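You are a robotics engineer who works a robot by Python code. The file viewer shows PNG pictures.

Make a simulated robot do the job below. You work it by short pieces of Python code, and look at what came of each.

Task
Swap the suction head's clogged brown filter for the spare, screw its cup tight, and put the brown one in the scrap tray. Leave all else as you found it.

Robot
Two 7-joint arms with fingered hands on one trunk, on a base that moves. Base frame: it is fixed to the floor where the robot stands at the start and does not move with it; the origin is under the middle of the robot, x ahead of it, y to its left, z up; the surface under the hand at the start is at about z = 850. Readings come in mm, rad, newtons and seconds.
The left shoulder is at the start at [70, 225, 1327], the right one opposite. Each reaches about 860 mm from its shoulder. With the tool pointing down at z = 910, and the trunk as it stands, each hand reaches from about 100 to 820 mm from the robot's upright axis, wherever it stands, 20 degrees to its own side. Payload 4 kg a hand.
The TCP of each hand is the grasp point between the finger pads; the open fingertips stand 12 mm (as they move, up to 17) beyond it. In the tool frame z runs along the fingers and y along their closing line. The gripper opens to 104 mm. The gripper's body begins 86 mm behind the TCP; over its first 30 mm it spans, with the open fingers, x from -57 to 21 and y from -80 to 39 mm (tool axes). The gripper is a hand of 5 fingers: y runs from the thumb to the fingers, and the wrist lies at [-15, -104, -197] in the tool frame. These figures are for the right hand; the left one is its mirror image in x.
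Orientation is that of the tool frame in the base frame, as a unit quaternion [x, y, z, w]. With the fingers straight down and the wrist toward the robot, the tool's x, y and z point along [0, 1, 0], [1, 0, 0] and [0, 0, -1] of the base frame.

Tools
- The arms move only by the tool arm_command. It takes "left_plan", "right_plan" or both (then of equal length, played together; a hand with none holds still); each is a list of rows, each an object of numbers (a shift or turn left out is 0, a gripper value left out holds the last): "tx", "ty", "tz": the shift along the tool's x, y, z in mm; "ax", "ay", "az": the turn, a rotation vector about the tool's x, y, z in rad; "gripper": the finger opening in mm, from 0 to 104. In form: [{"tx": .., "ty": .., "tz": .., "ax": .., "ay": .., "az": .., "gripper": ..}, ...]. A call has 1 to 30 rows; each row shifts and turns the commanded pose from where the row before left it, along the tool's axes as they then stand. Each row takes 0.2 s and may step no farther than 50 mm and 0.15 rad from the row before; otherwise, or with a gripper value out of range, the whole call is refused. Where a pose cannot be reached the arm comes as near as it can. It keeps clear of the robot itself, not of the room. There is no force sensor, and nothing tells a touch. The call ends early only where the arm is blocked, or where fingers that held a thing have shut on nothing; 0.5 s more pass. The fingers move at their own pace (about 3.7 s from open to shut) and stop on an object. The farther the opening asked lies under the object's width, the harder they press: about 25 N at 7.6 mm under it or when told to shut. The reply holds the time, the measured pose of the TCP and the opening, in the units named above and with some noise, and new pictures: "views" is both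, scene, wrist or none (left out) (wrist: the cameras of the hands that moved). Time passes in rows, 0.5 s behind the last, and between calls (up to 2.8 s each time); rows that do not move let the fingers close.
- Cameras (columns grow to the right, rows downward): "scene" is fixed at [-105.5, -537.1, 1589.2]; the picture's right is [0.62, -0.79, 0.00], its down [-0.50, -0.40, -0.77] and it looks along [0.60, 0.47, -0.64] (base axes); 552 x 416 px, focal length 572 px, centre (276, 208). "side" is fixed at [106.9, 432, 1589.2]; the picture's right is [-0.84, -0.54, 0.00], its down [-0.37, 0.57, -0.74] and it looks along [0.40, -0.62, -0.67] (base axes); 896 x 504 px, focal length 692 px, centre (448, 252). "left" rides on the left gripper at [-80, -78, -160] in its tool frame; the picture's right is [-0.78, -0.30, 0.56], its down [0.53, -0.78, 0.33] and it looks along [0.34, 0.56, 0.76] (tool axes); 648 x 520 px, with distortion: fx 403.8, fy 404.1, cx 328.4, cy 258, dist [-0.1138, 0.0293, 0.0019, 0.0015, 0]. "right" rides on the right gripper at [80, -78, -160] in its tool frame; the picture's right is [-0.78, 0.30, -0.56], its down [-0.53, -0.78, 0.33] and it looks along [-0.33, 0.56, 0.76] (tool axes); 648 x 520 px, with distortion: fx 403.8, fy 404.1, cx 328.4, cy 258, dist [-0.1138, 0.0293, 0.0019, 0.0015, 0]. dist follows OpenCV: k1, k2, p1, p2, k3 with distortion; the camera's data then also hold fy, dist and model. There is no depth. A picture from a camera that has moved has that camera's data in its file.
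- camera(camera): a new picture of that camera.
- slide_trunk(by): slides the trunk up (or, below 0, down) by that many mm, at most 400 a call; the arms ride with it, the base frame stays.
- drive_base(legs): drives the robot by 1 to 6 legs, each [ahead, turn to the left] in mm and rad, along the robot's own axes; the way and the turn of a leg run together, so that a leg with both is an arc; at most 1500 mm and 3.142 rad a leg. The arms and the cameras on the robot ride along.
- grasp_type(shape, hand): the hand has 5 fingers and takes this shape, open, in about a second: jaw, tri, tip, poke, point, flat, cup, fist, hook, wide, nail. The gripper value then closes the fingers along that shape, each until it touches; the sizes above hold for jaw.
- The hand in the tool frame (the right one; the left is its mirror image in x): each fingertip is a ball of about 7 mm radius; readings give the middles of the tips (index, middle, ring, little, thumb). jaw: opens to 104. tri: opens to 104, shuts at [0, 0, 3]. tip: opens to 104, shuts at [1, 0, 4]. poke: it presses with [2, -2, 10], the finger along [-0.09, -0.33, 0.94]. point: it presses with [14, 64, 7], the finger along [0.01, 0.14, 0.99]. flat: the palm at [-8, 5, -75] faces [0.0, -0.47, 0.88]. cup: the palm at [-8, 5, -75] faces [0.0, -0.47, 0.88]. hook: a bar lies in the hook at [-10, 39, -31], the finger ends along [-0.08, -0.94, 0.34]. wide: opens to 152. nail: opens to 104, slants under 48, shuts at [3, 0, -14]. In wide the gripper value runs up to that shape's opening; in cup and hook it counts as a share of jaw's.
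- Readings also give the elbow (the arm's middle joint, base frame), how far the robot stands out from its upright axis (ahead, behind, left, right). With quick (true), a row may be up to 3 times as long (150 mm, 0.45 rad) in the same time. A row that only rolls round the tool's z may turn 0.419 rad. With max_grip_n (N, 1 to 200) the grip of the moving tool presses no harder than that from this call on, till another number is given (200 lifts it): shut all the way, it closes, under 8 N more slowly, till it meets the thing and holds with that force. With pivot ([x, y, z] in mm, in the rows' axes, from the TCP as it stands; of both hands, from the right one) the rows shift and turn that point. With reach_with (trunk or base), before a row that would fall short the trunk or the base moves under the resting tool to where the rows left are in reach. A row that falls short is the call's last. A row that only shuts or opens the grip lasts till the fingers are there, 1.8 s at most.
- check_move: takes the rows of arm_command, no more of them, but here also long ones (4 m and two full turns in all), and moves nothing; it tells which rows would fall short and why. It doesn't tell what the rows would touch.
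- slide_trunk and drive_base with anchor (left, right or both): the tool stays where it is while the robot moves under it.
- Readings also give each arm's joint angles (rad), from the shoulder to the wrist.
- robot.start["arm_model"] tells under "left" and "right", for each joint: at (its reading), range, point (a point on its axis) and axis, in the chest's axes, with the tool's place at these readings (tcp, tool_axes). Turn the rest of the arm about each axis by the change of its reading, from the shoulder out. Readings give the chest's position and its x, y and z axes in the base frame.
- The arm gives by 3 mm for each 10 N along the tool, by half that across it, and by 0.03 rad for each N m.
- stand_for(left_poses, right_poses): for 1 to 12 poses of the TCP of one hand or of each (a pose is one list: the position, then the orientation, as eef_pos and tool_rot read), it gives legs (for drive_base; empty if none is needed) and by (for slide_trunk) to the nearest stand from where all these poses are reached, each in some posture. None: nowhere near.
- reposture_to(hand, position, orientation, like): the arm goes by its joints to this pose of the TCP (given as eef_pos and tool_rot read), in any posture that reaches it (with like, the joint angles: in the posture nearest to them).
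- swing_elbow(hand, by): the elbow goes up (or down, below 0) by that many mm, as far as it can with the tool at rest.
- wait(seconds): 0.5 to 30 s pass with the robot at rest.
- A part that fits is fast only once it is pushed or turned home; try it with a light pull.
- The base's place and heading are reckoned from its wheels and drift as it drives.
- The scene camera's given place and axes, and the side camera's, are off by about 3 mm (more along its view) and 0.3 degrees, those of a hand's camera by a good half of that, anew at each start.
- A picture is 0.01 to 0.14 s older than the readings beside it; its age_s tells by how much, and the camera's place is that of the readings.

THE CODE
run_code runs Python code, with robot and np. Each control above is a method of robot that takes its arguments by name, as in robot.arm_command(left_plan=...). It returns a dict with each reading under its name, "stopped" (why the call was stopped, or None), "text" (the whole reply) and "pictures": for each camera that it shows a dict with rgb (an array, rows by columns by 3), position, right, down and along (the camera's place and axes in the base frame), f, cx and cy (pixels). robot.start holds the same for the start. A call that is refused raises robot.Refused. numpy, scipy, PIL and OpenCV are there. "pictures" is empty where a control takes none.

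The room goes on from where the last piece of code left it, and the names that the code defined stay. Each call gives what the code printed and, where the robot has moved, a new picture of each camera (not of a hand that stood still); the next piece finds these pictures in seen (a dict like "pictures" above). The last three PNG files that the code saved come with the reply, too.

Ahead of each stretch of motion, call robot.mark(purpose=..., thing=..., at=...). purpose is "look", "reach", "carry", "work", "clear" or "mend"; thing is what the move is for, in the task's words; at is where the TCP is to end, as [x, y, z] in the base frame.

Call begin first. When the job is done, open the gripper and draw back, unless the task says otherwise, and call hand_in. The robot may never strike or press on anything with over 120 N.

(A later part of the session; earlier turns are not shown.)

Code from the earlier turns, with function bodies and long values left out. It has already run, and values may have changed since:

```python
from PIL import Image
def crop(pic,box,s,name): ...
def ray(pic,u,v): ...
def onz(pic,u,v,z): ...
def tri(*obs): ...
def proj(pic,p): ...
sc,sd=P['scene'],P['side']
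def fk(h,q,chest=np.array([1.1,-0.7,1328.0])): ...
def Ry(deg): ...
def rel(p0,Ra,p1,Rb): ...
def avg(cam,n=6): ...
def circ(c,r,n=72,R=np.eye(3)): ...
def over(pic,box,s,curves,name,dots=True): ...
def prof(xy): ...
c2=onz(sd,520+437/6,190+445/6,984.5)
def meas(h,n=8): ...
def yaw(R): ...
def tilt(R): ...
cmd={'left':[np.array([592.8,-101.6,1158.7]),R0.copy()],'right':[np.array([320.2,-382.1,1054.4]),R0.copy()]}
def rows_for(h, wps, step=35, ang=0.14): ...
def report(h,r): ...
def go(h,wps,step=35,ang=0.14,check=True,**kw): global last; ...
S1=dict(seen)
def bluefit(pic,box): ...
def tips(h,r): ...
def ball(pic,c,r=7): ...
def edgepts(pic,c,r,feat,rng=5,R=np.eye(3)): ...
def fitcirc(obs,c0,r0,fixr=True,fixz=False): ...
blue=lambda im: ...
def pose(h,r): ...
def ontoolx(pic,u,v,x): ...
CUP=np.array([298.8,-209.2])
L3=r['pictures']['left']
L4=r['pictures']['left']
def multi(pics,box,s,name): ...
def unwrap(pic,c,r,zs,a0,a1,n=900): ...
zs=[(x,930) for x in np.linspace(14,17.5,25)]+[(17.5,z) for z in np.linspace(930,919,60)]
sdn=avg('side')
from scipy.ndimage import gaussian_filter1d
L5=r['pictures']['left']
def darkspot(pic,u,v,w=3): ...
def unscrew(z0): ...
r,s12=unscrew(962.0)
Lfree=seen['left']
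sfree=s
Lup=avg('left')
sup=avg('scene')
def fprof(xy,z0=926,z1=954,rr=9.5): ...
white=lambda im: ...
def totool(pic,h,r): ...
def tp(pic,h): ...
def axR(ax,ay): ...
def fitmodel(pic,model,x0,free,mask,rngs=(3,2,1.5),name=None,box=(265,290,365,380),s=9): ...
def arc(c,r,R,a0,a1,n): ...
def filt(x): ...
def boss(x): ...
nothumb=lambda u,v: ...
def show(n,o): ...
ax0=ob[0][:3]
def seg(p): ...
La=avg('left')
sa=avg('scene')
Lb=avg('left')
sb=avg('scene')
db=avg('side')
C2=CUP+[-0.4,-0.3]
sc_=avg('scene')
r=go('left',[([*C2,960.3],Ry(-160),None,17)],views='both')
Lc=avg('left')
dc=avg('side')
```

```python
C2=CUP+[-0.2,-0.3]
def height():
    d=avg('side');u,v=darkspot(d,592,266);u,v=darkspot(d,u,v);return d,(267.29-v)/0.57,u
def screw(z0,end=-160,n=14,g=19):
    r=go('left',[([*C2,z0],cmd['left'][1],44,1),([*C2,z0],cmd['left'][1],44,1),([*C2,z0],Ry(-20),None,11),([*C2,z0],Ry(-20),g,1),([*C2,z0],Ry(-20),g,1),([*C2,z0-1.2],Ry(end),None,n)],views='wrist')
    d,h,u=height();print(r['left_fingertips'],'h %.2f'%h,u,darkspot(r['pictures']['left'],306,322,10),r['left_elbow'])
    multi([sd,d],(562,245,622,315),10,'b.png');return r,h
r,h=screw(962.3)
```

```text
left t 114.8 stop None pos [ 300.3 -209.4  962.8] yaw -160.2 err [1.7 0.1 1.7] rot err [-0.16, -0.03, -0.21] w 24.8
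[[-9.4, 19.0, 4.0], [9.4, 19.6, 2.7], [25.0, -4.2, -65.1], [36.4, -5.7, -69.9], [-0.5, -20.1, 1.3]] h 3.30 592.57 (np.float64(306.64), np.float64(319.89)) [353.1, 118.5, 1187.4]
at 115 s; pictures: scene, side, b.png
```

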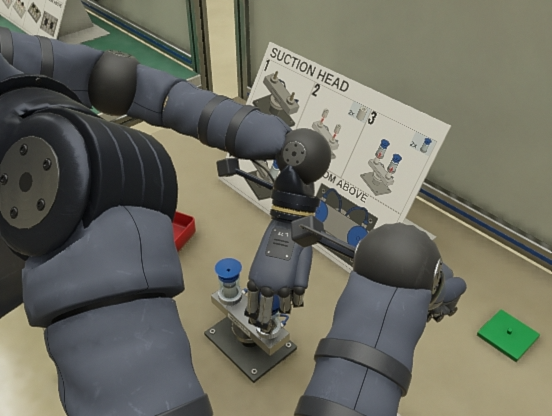

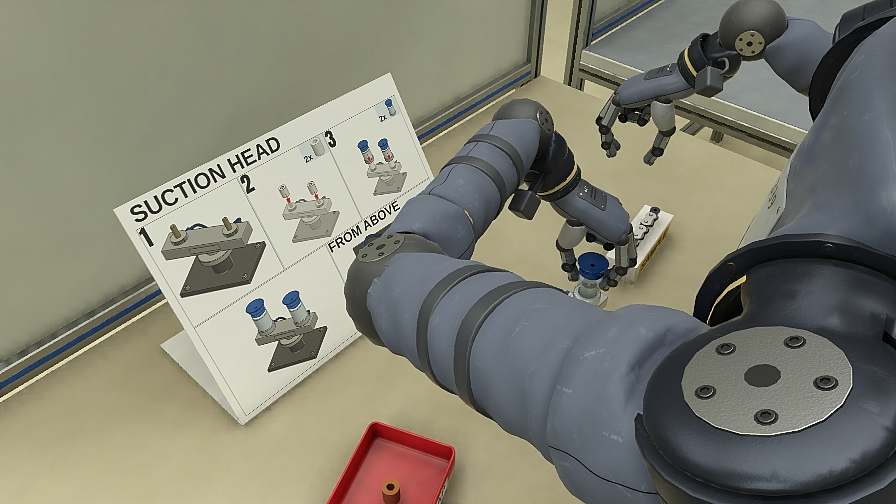

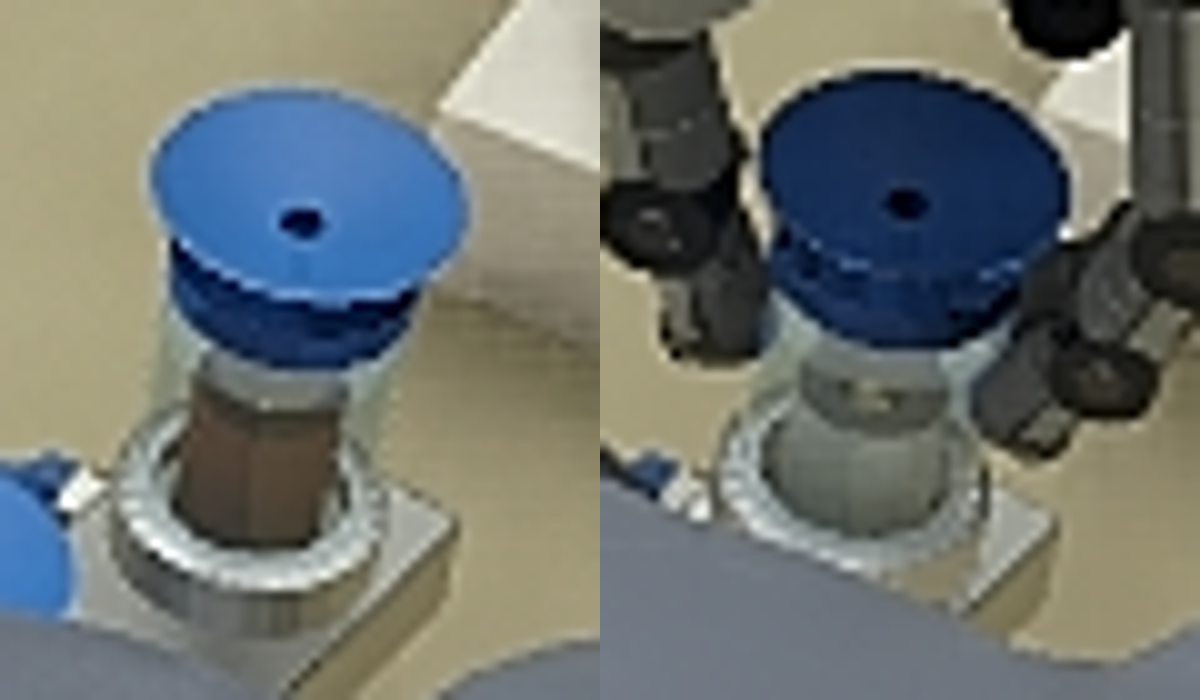

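```python
C2=CUP+[-0.5,-0.3]
for k in range(3):
    hp=h;r,h=screw(958.8+h)
    if r['stopped'] or h>hp-0.1 or not 22<r['left_width']<27: break
```

```text
left t 121.8 stop None pos [ 299.9 -209.4  962.8] yaw -160.4 err [1.6 0.1 1.9] rot err [-0.38, 0.26, -0.37] w 24.4
[[-7.6, 19.3, 4.8], [9.4, 19.6, 2.7], [24.9, -5.4, -64.9], [37.8, -6.6, -70.5], [-0.4, -20.1, 3.0]] h 2.91 592.49 (np.float64(305.21), np.float64(321.3)) [349.2, 117.0, 1183.7]
left t 129.6 stop None pos [ 299.2 -209.9  960.9] yaw -160.0 err [ 0.9  -0.4   0.39] rot err [-0.32, -0.06, -0.05] w 24.9
[[-7.7, 19.6, 2.9], [8.8, 18.7, 3.2], [25.2, -3.3, -66.6], [37.3, -4.3, -69.7], [-0.2, -19.3, 2.9]] h 2.14 592.57 (np.float64(305.68), np.float64(320.0)) [348.0, 119.0, 1182.6]
left t 137.7 stop None pos [ 298.2 -209.1  960.7] yaw -160.4 err [-0.1   0.4   0.96] rot err [-0.28, 0.2, -0.37] w 23.3
[[-8.0, 19.1, 5.0], [8.3, 19.0, 4.0], [25.2, -3.3, -66.6], [36.9, -5.2, -71.2], [-0.2, -21.8, 3.0]] h 2.21 592.24 (np.float64(305.62), np.float64(322.31)) [354.7, 121.0, 1185.3]
at 138 s; pictures: scene, side, b.png
```

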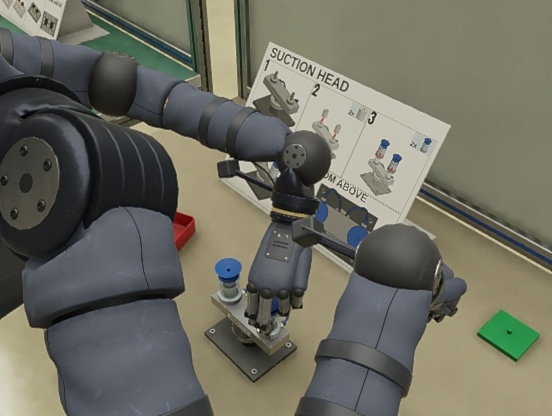

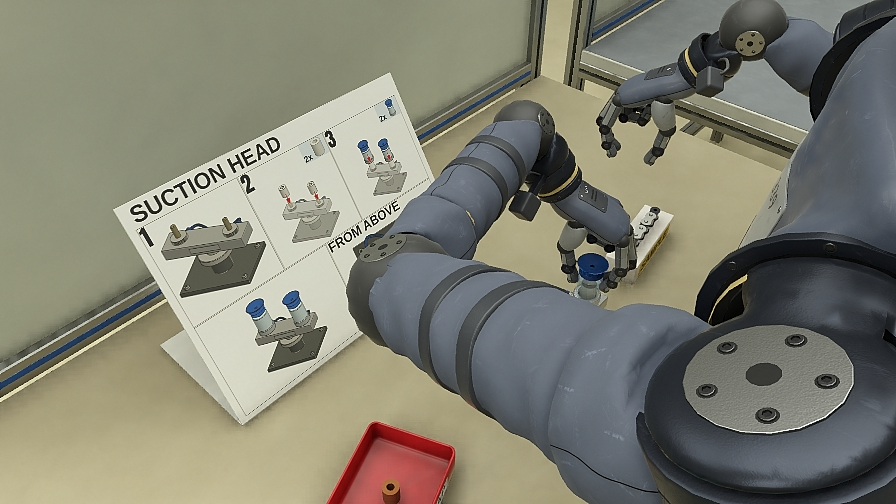

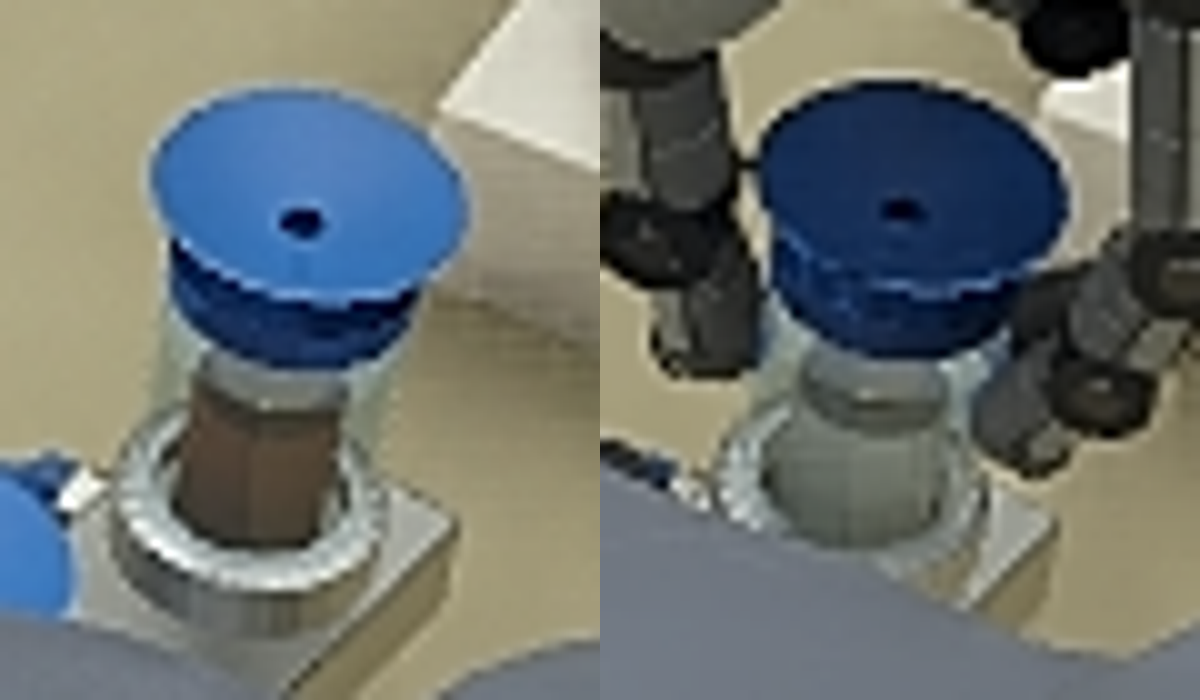

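```python
def rimh(d):
    o=fitmodel(d,lambda x:[arc(x[:3],x[3],np.eye(3),-150,10,60)],[*c2[:2],985.5,20],[2],lambda u,v:True,rngs=(2,1.5,1.2));return o[0][2]
z_ref=rimh(S1['side']);print(rimh(sd)-z_ref,rimh(sdn)-z_ref,rimh(dc)-z_ref,rimh(seen['side'])-z_ref)
z_ref=rimh(sdn)-0.08
def height():
    d=avg('side');return d,rimh(d)-z_ref,darkspot(d,592,266)
h=height()[1];print(h)
assert h<2.0
for k in range(2):
    hp=h;r,h=screw(958.8+h)
    if r['stopped'] or h>hp-0.1 or not 22<r['left_width']<27: break
```

```text
0.01592244658195341 -0.22814469423053652 3.6136535478724454 1.4126961666898978
1.7172774865388192
left t 145.7 stop None pos [ 298.7 -209.   960.2] yaw -159.9 err [0.4  0.5  0.88] rot err [-0.31, 0.36, 0.11] w 23.6
[[-8.1, 18.0, 3.6], [8.8, 18.7, 4.2], [25.1, -5.7, -66.1], [36.9, -4.8, -69.9], [-0.2, -21.8, 3.0]] h 1.10 (np.float64(592.22), np.float64(266.21)) (np.float64(305.39), np.float64(321.03)) [347.6, 115.0, 1184.5]
left t 153.6 stop None pos [ 299.3 -209.3  958.8] yaw -160.0 err [1.  0.2 0.1] rot err [-0.09, 0.07, -0.05] w 24.0
[[-9.1, 19.0, 4.1], [8.1, 18.9, 3.2], [25.1, -5.7, -66.1], [36.8, -6.6, -69.7], [-0.9, -20.0, 3.1]] h 0.47 (np.float64(592.46), np.float64(267.07)) (np.float64(305.07), np.float64(319.89)) [348.7, 118.0, 1180.8]
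at 154 s; pictures: scene, side, b.png
```

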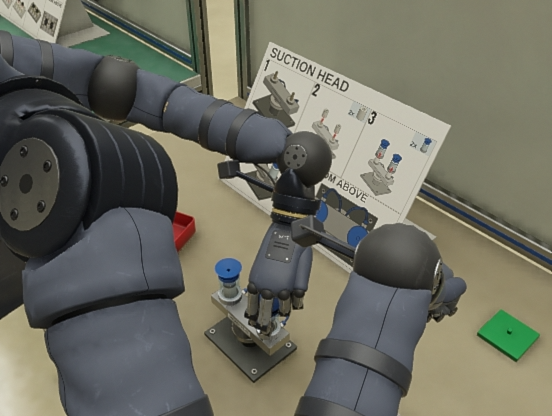

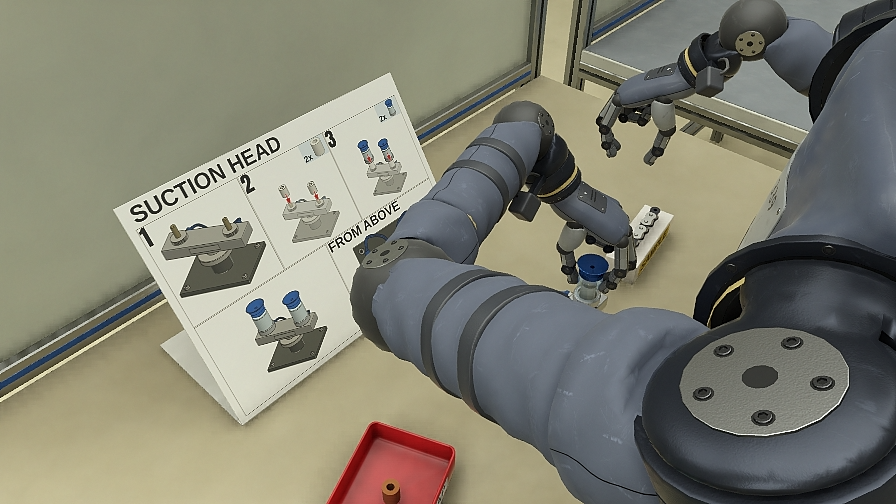

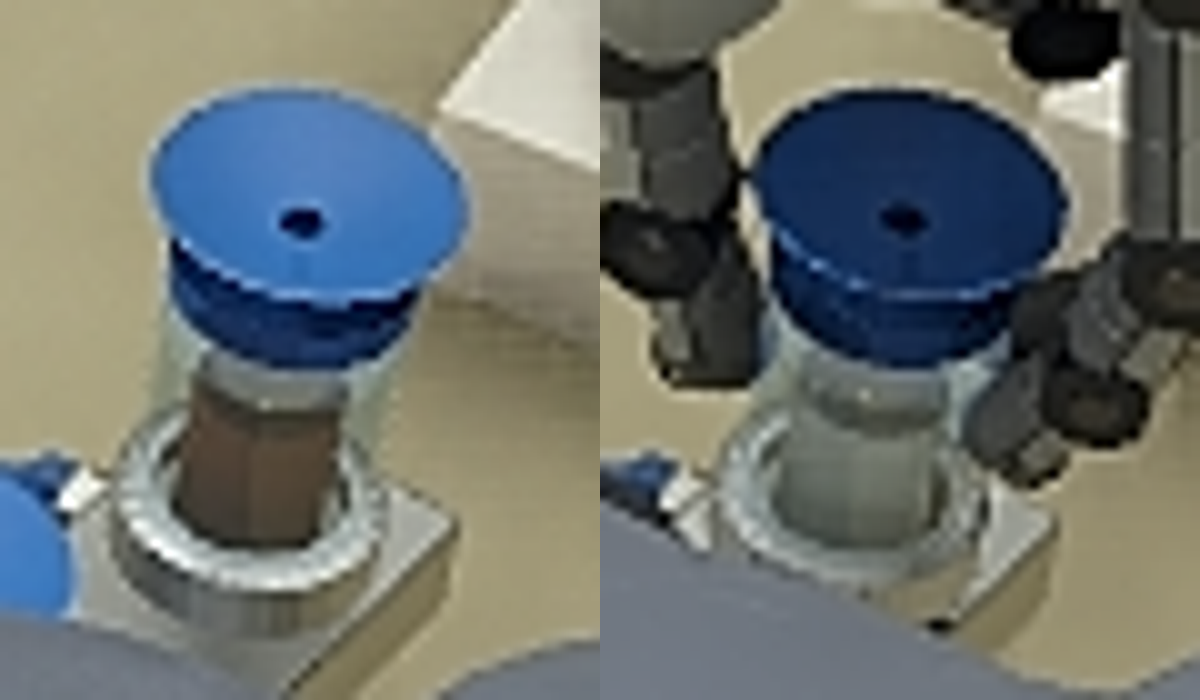

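```python
r,h=screw(959.0,end=-122,n=11,g=14);K=[(r,avg('left'),avg('side'),avg('scene'))]
r=go('left',[([*C2,957.8],Ry(-141),None,3)],views='wrist');print(r['left_fingertips'],height()[1]);K.append((r,avg('left'),avg('side'),avg('scene')))
multi([k[1] for k in K],(300,270,410,410),6,'a.png');multi([sd]+[k[2] for k in K],(562,245,622,315),10,'b.png')
```

```text
left t 161.0 stop None pos [ 300.5 -210.2  958.9] yaw -121.9 err [ 2.2 -0.7  1.1] rot err [0.0, 0.0, 0.06] w 22.1
[[-8.2, 18.2, 3.9], [9.1, 17.0, 3.0], [24.2, -5.1, -64.4], [36.8, -6.6, -69.7], [-2.5, -20.2, 2.8]] h 0.09 (np.float64(591.92), np.float64(267.26)) (np.float64(306.77), np.float64(321.52)) [356.1, 179.2, 1165.6]
left t 162.0 stop None pos [ 300.2 -210.1  958.8] yaw -140.8 err [ 1.9 -0.6  1. ] rot err [-0.16, 0.46, 0.18] w 22.1
[[-8.0, 18.4, 4.1], [9.1, 17.0, 3.0], [25.0, -3.5, -66.5], [36.8, -6.6, -69.7], [-1.5, -19.8, 3.5]] 0.09343318746925888
at 162 s; pictures: scene, left, side, a.png, b.png
```

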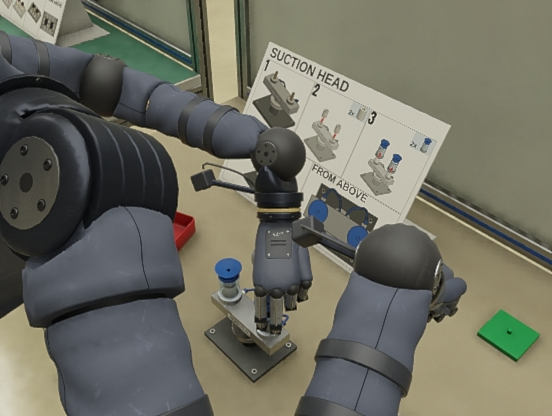

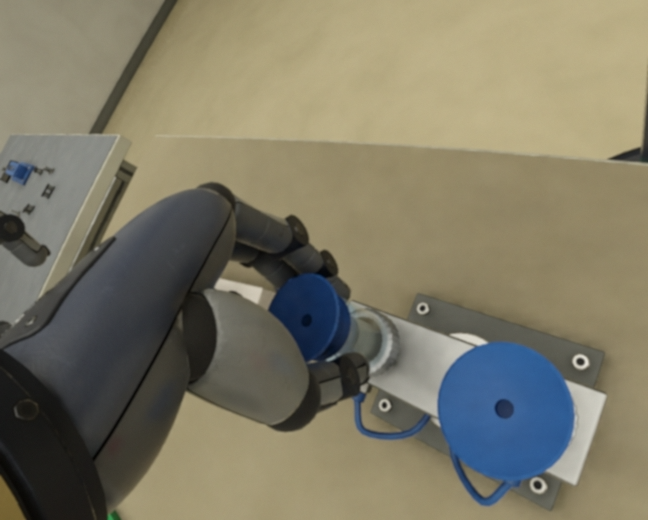

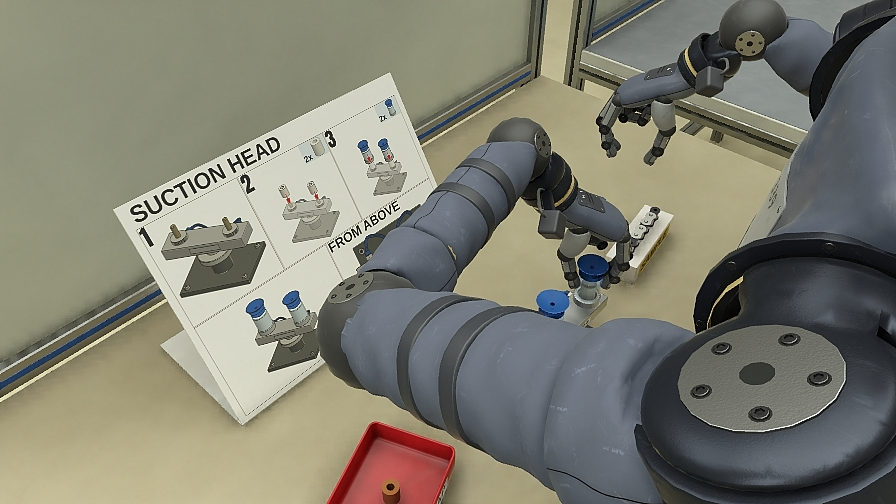

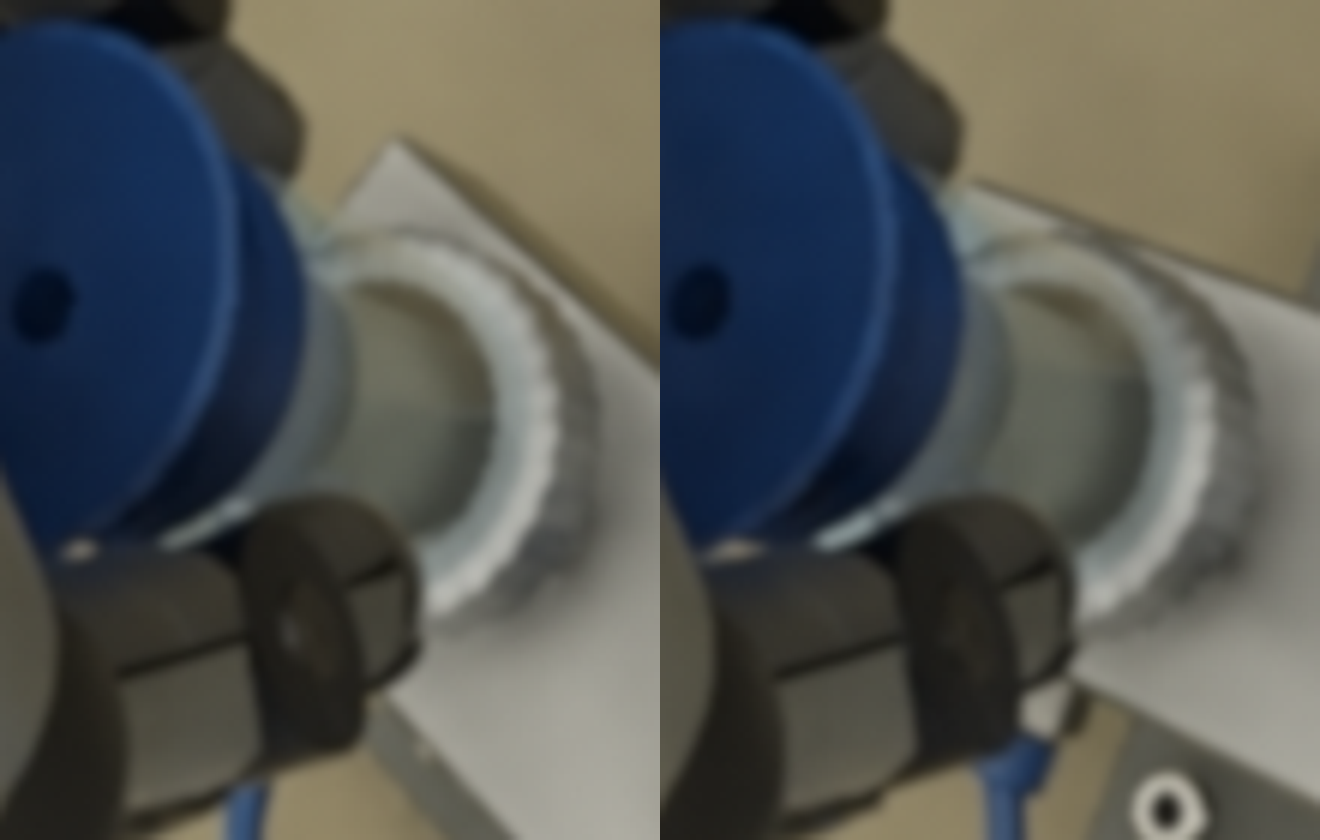

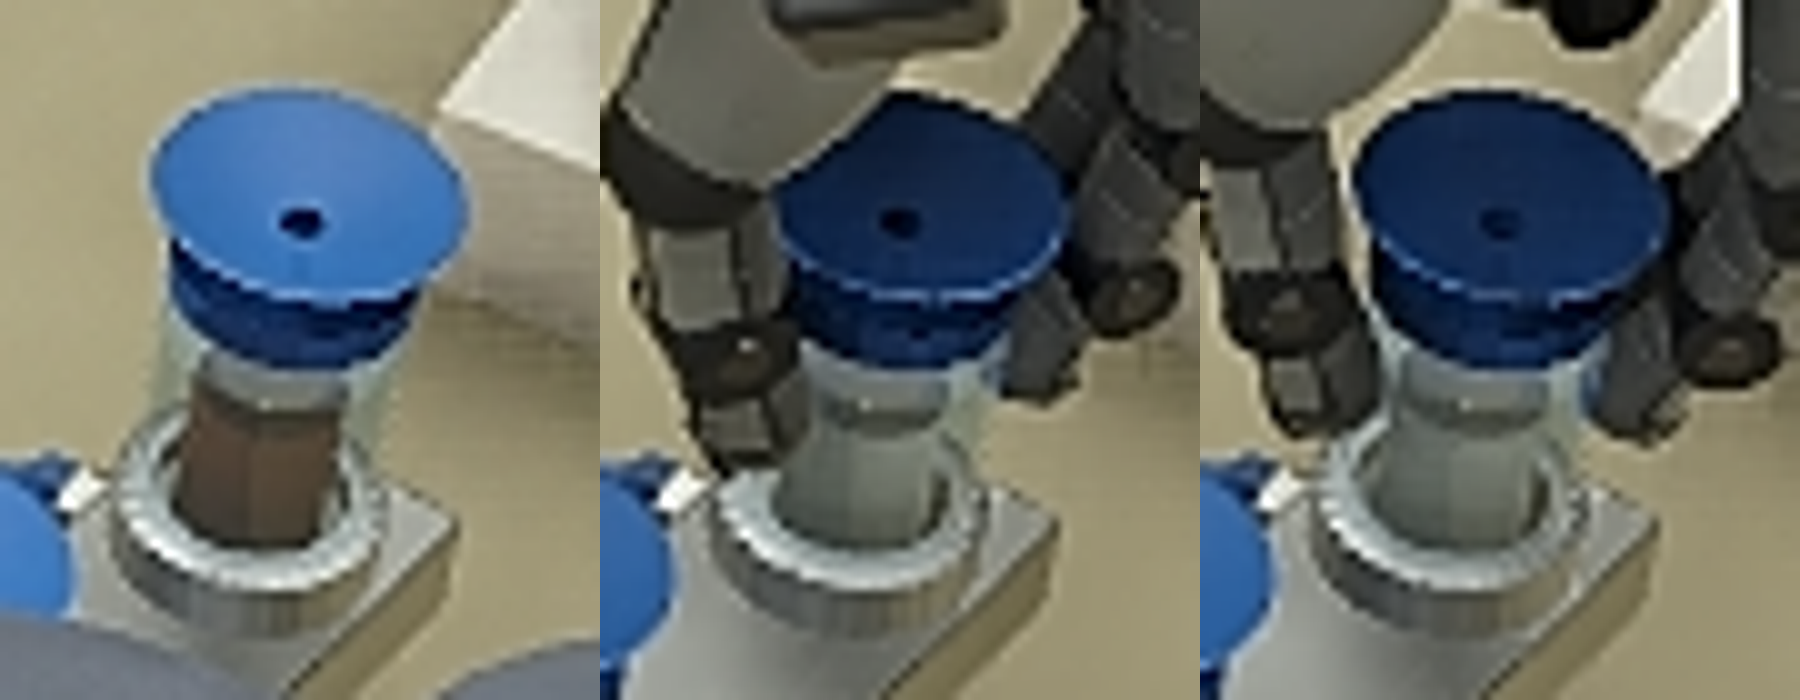

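```python
def knurl(pics,name):
    A=[unwrap(p,c2,17.5,zs,20,200) for p in pics]
    A=[np.clip(128+(a-gaussian_filter1d(a,25,axis=1))*8,0,255) for a in A]
    Image.fromarray(np.vstack([np.vstack([a,np.zeros((6,900))]) for a in A]).astype(np.uint8)).save(name)
knurl([sd,sdn]+[k[2] for k in K],'a.png')
def toolknurl(pic):
    t=tp(pic,'left')
    u,v=darkspot(pic,306,321,10);c=onz(t,u,v,-21.5)
    a=unwrap(t,c,17.5,[(x,29) for x in np.linspace(14.5,17.5,25)]+[(17.5,z) for z in np.linspace(29,38,40)],140,300,800)
    return a-gaussian_filter1d(a,30,axis=1)
def wk(pics,name):
    A=[toolknurl(p) for p in pics]
    Image.fromarray(np.vstack([np.vstack([np.clip(128+a*10,0,255),np.zeros((6,800))]) for a in A]).astype(np.uint8)).save(name)
wk([L3,L4,L5]+[k[1] for k in K],'b.png')
```

```text
at 162 s; pictures: a.png, b.png
```

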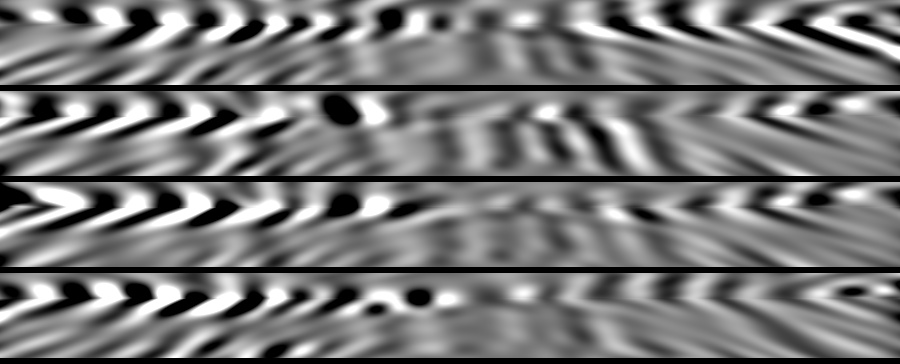

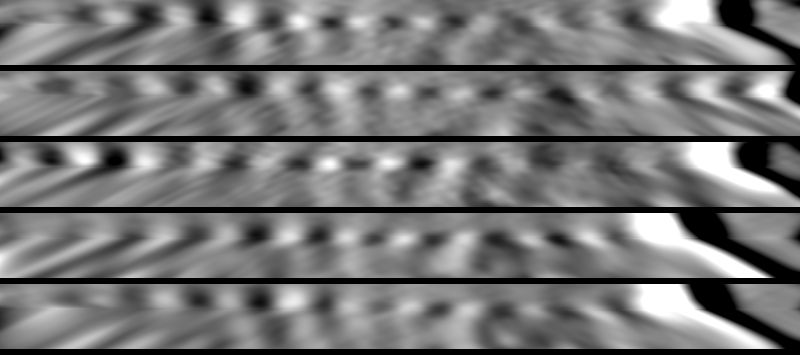

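```python
r=go('left',[([*C2,957.8],Ry(-159),None,3)],views='wrist');print(r['left_fingertips'],height()[1]);K.append((r,avg('left'),avg('side'),avg('scene')))
print([l for l in r['text'].split('\n') if 'allow' in l])
knurl([sd]+[k[2] for k in K],'a.png');wk([L3]+[k[1] for k in K],'b.png');multi([k[1] for k in K],(300,270,410,410),5,'c.png')
```

```text
left t 163.1 stop None pos [ 300.4 -212.   957.8] yaw -158.4 err [ 2.1 -2.5  0. ] rot err [-0.19, 0.13, 0.6] w 21.7
[[-8.0, 20.6, 4.2], [10.2, 15.9, 3.2], [25.0, -3.5, -66.5], [36.8, -6.6, -69.7], [-4.6, -20.4, 3.0]] 0.040900907537661624
["left joints allow a turn about the tool's z of: [0.0, -2.443]"]
at 163 s; pictures: scene, left, side, a.png, b.png, c.png
```

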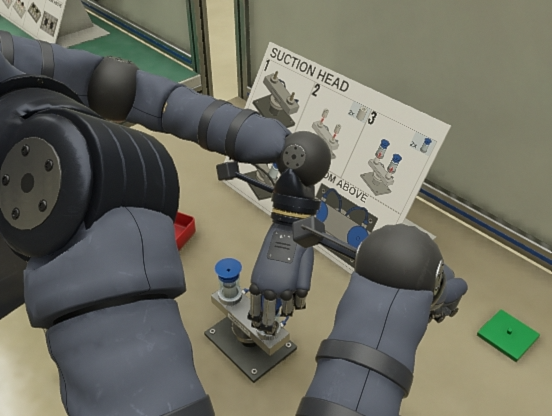

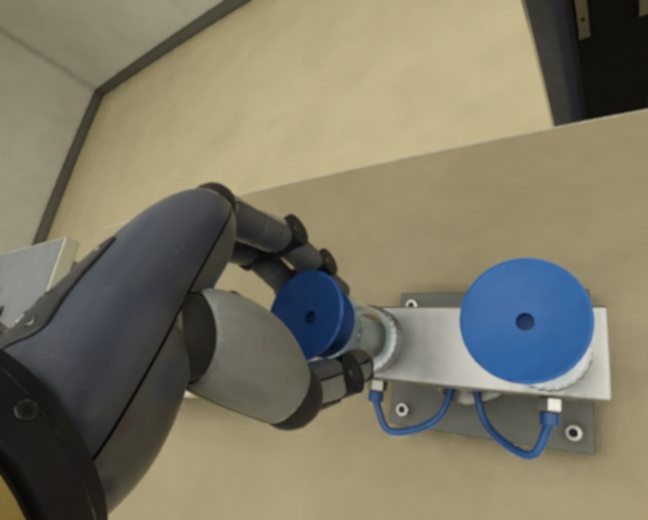

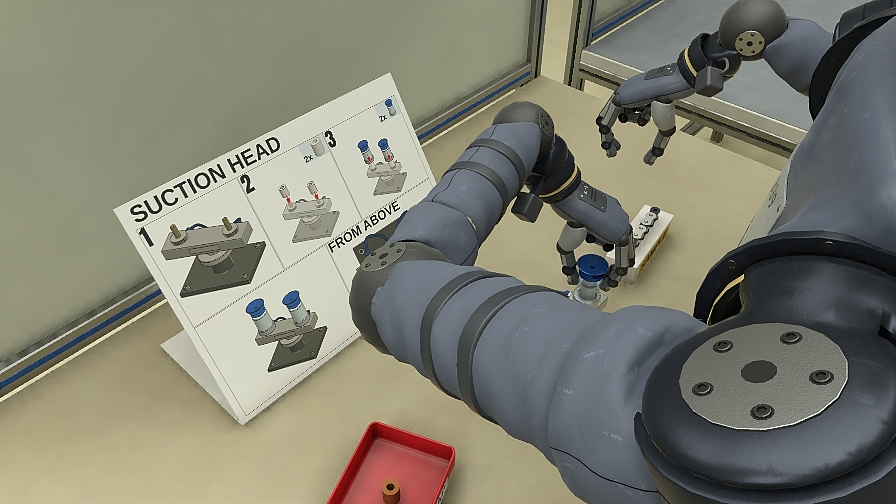

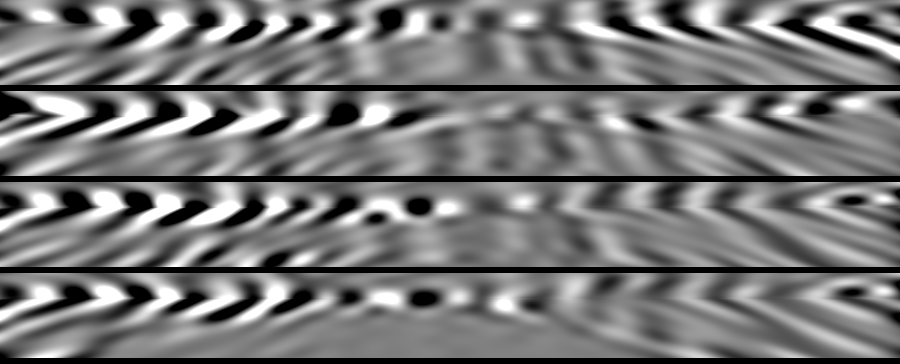

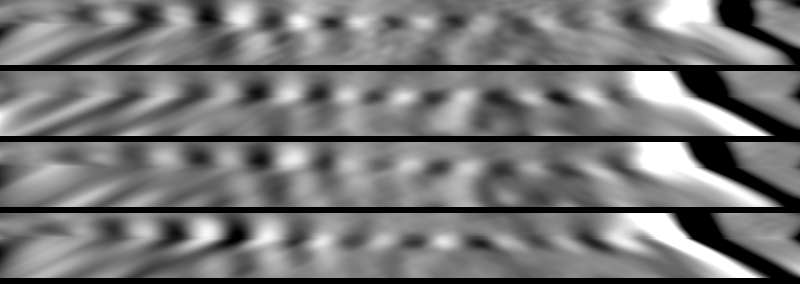

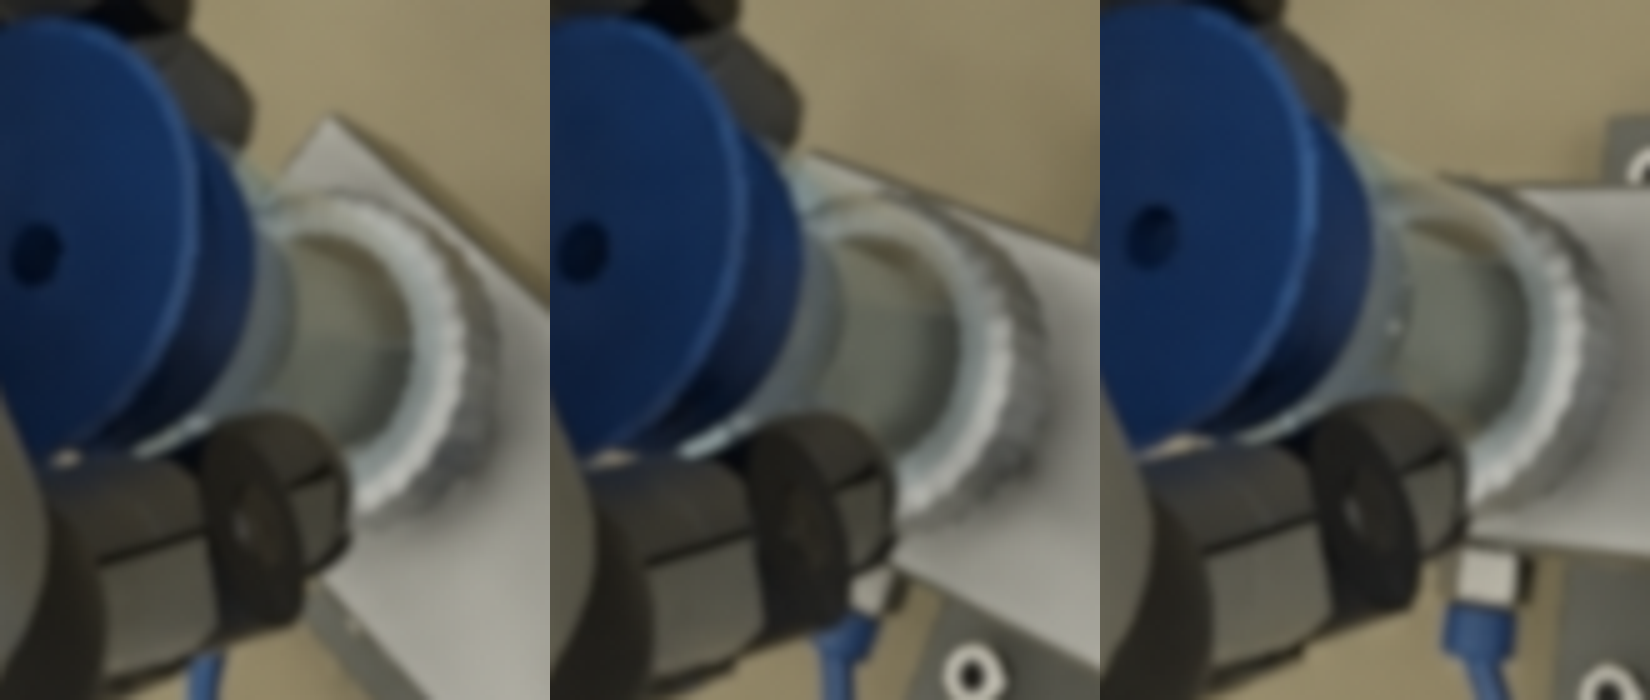

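```python
r=go('left',[([*C2,961.5],Ry(-159),None,1)],views='wrist');h=height()[1];print('height under pull',h)
assert h<0.4
END=[390,40,1090]
robot.mark(purpose='clear',thing='cup',at=END)
r=go('left',[([*C2,961.5],Ry(-159),60,1),([*C2,961.5],Ry(-159),60,1),([*C2,980],Ry(-159),None,1),([*C2,1015],Ry(-159),None,1),([305,-200,1050],Ry(-153),90,1),(END,Ry(-80),104)],views='wrist')
sE=avg('scene');dE=avg('side')
print(darkspot(sc,268,303),darkspot(sE,268,303),darkspot(sd,592,267),darkspot(dE,592,267))
multi([sc,sE],(195,245,305,390),7,'a.png');multi([sd,dE],(525,245,625,335),8,'b.png');knurl([sd,dE],'c.png')
```

```text
left t 163.6 stop None pos [ 300.9 -211.8  958.2] yaw -158.2 err [ 2.6 -2.3 -3.3] rot err [-0.19, 0.13, 0.76] w 22.1
height under pull 0.047701607414865066
left t 168.3 stop None pos [ 392.2   38.4 1089. ] yaw -80.4 err [ 2.2 -1.6 -1. ] rot err [-0.13, 0.22, -0.36] w 98.0
(np.float64(268.18), np.float64(303.5)) (np.float64(268.2), np.float64(303.49)) (np.float64(592.26), np.float64(267.29)) (np.float64(592.24), np.float64(267.28))
at 170 s; pictures: scene, left, side, a.png, b.png, c.png
```

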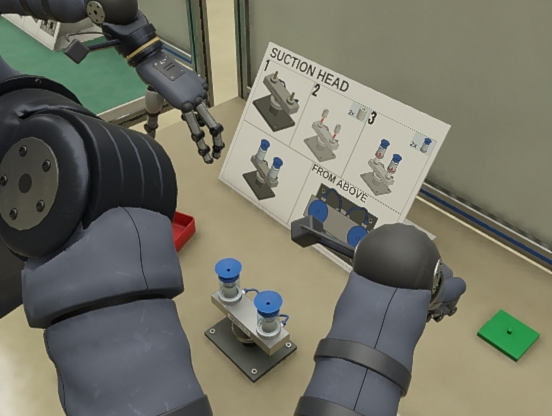

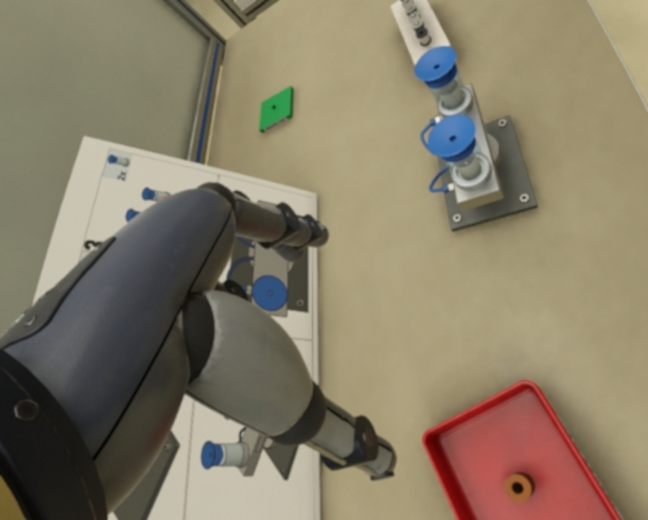

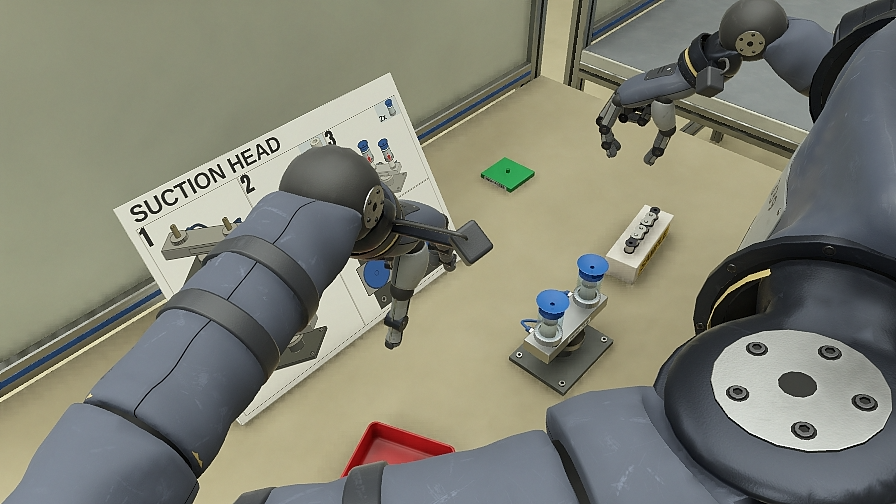

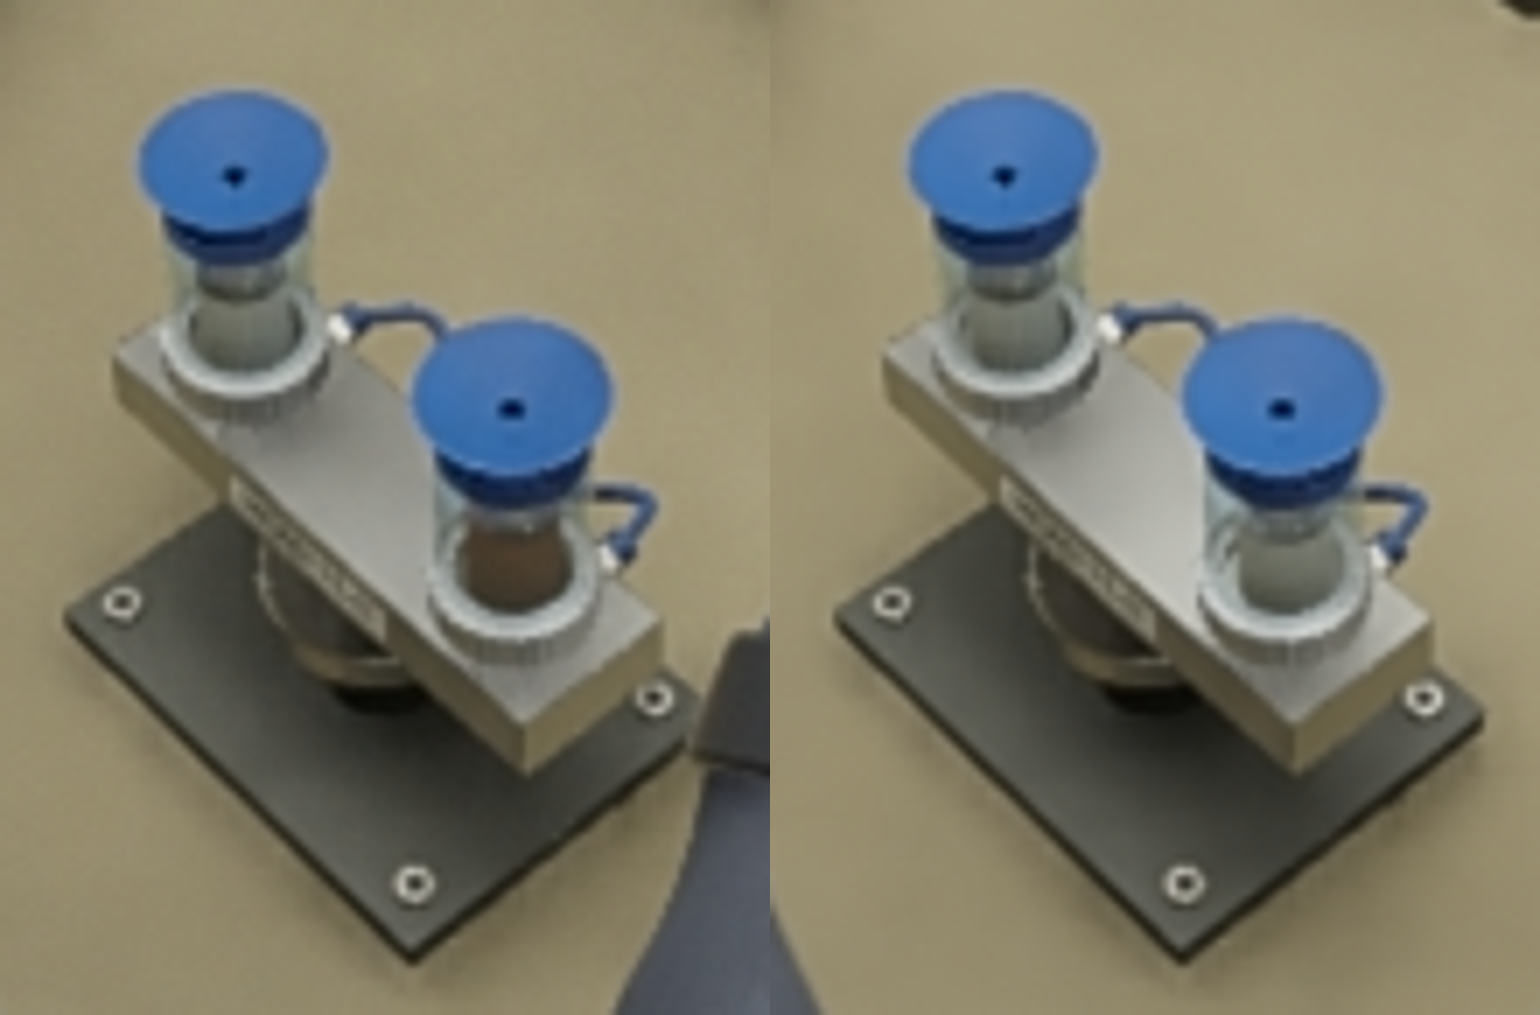

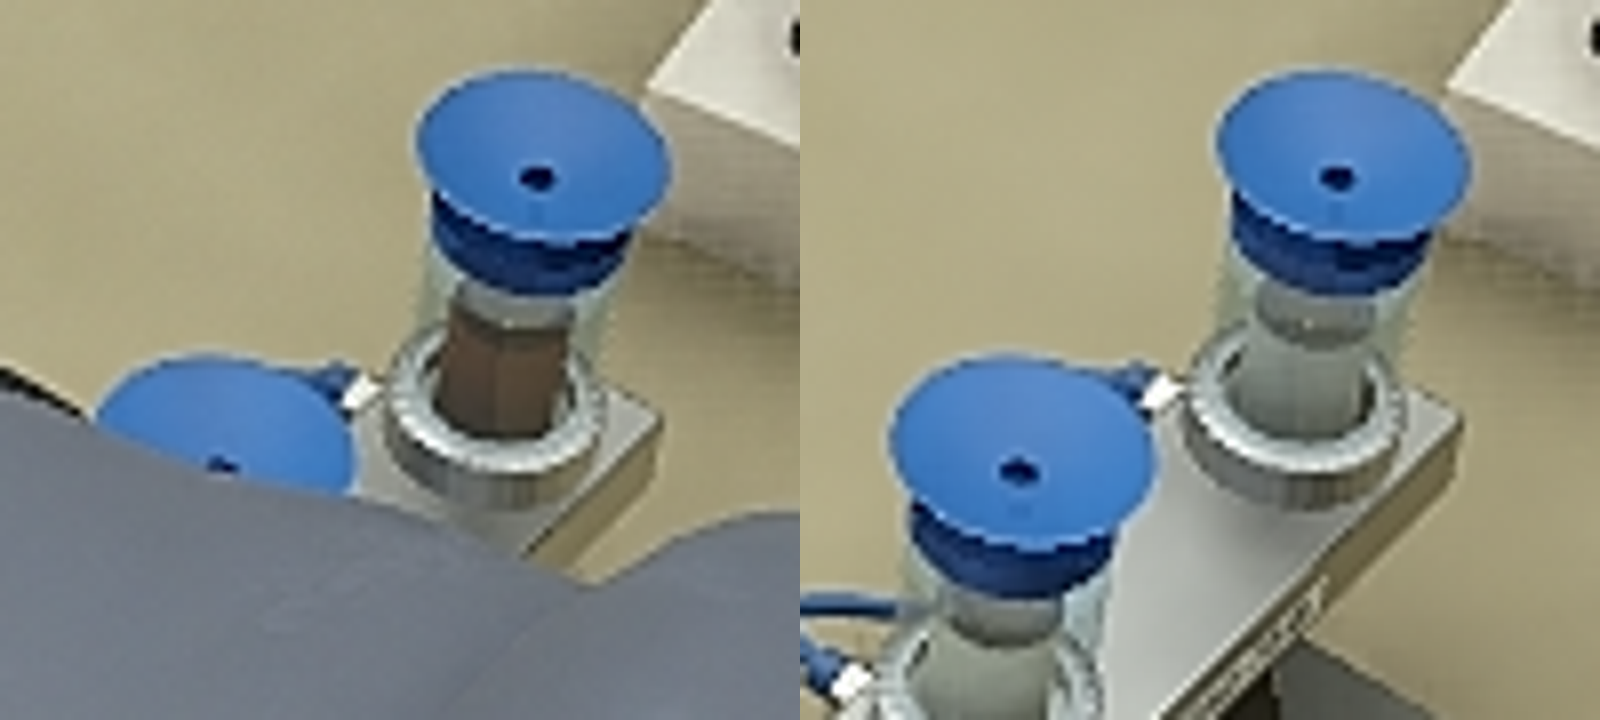

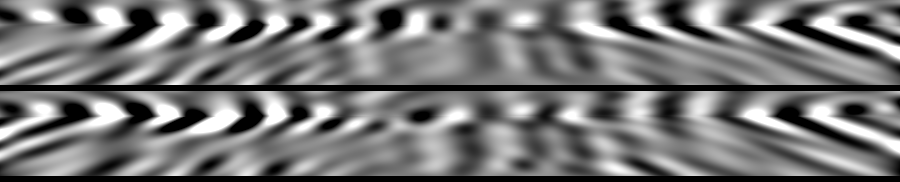

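Request:
hand_in()

```text
Handed in.
```

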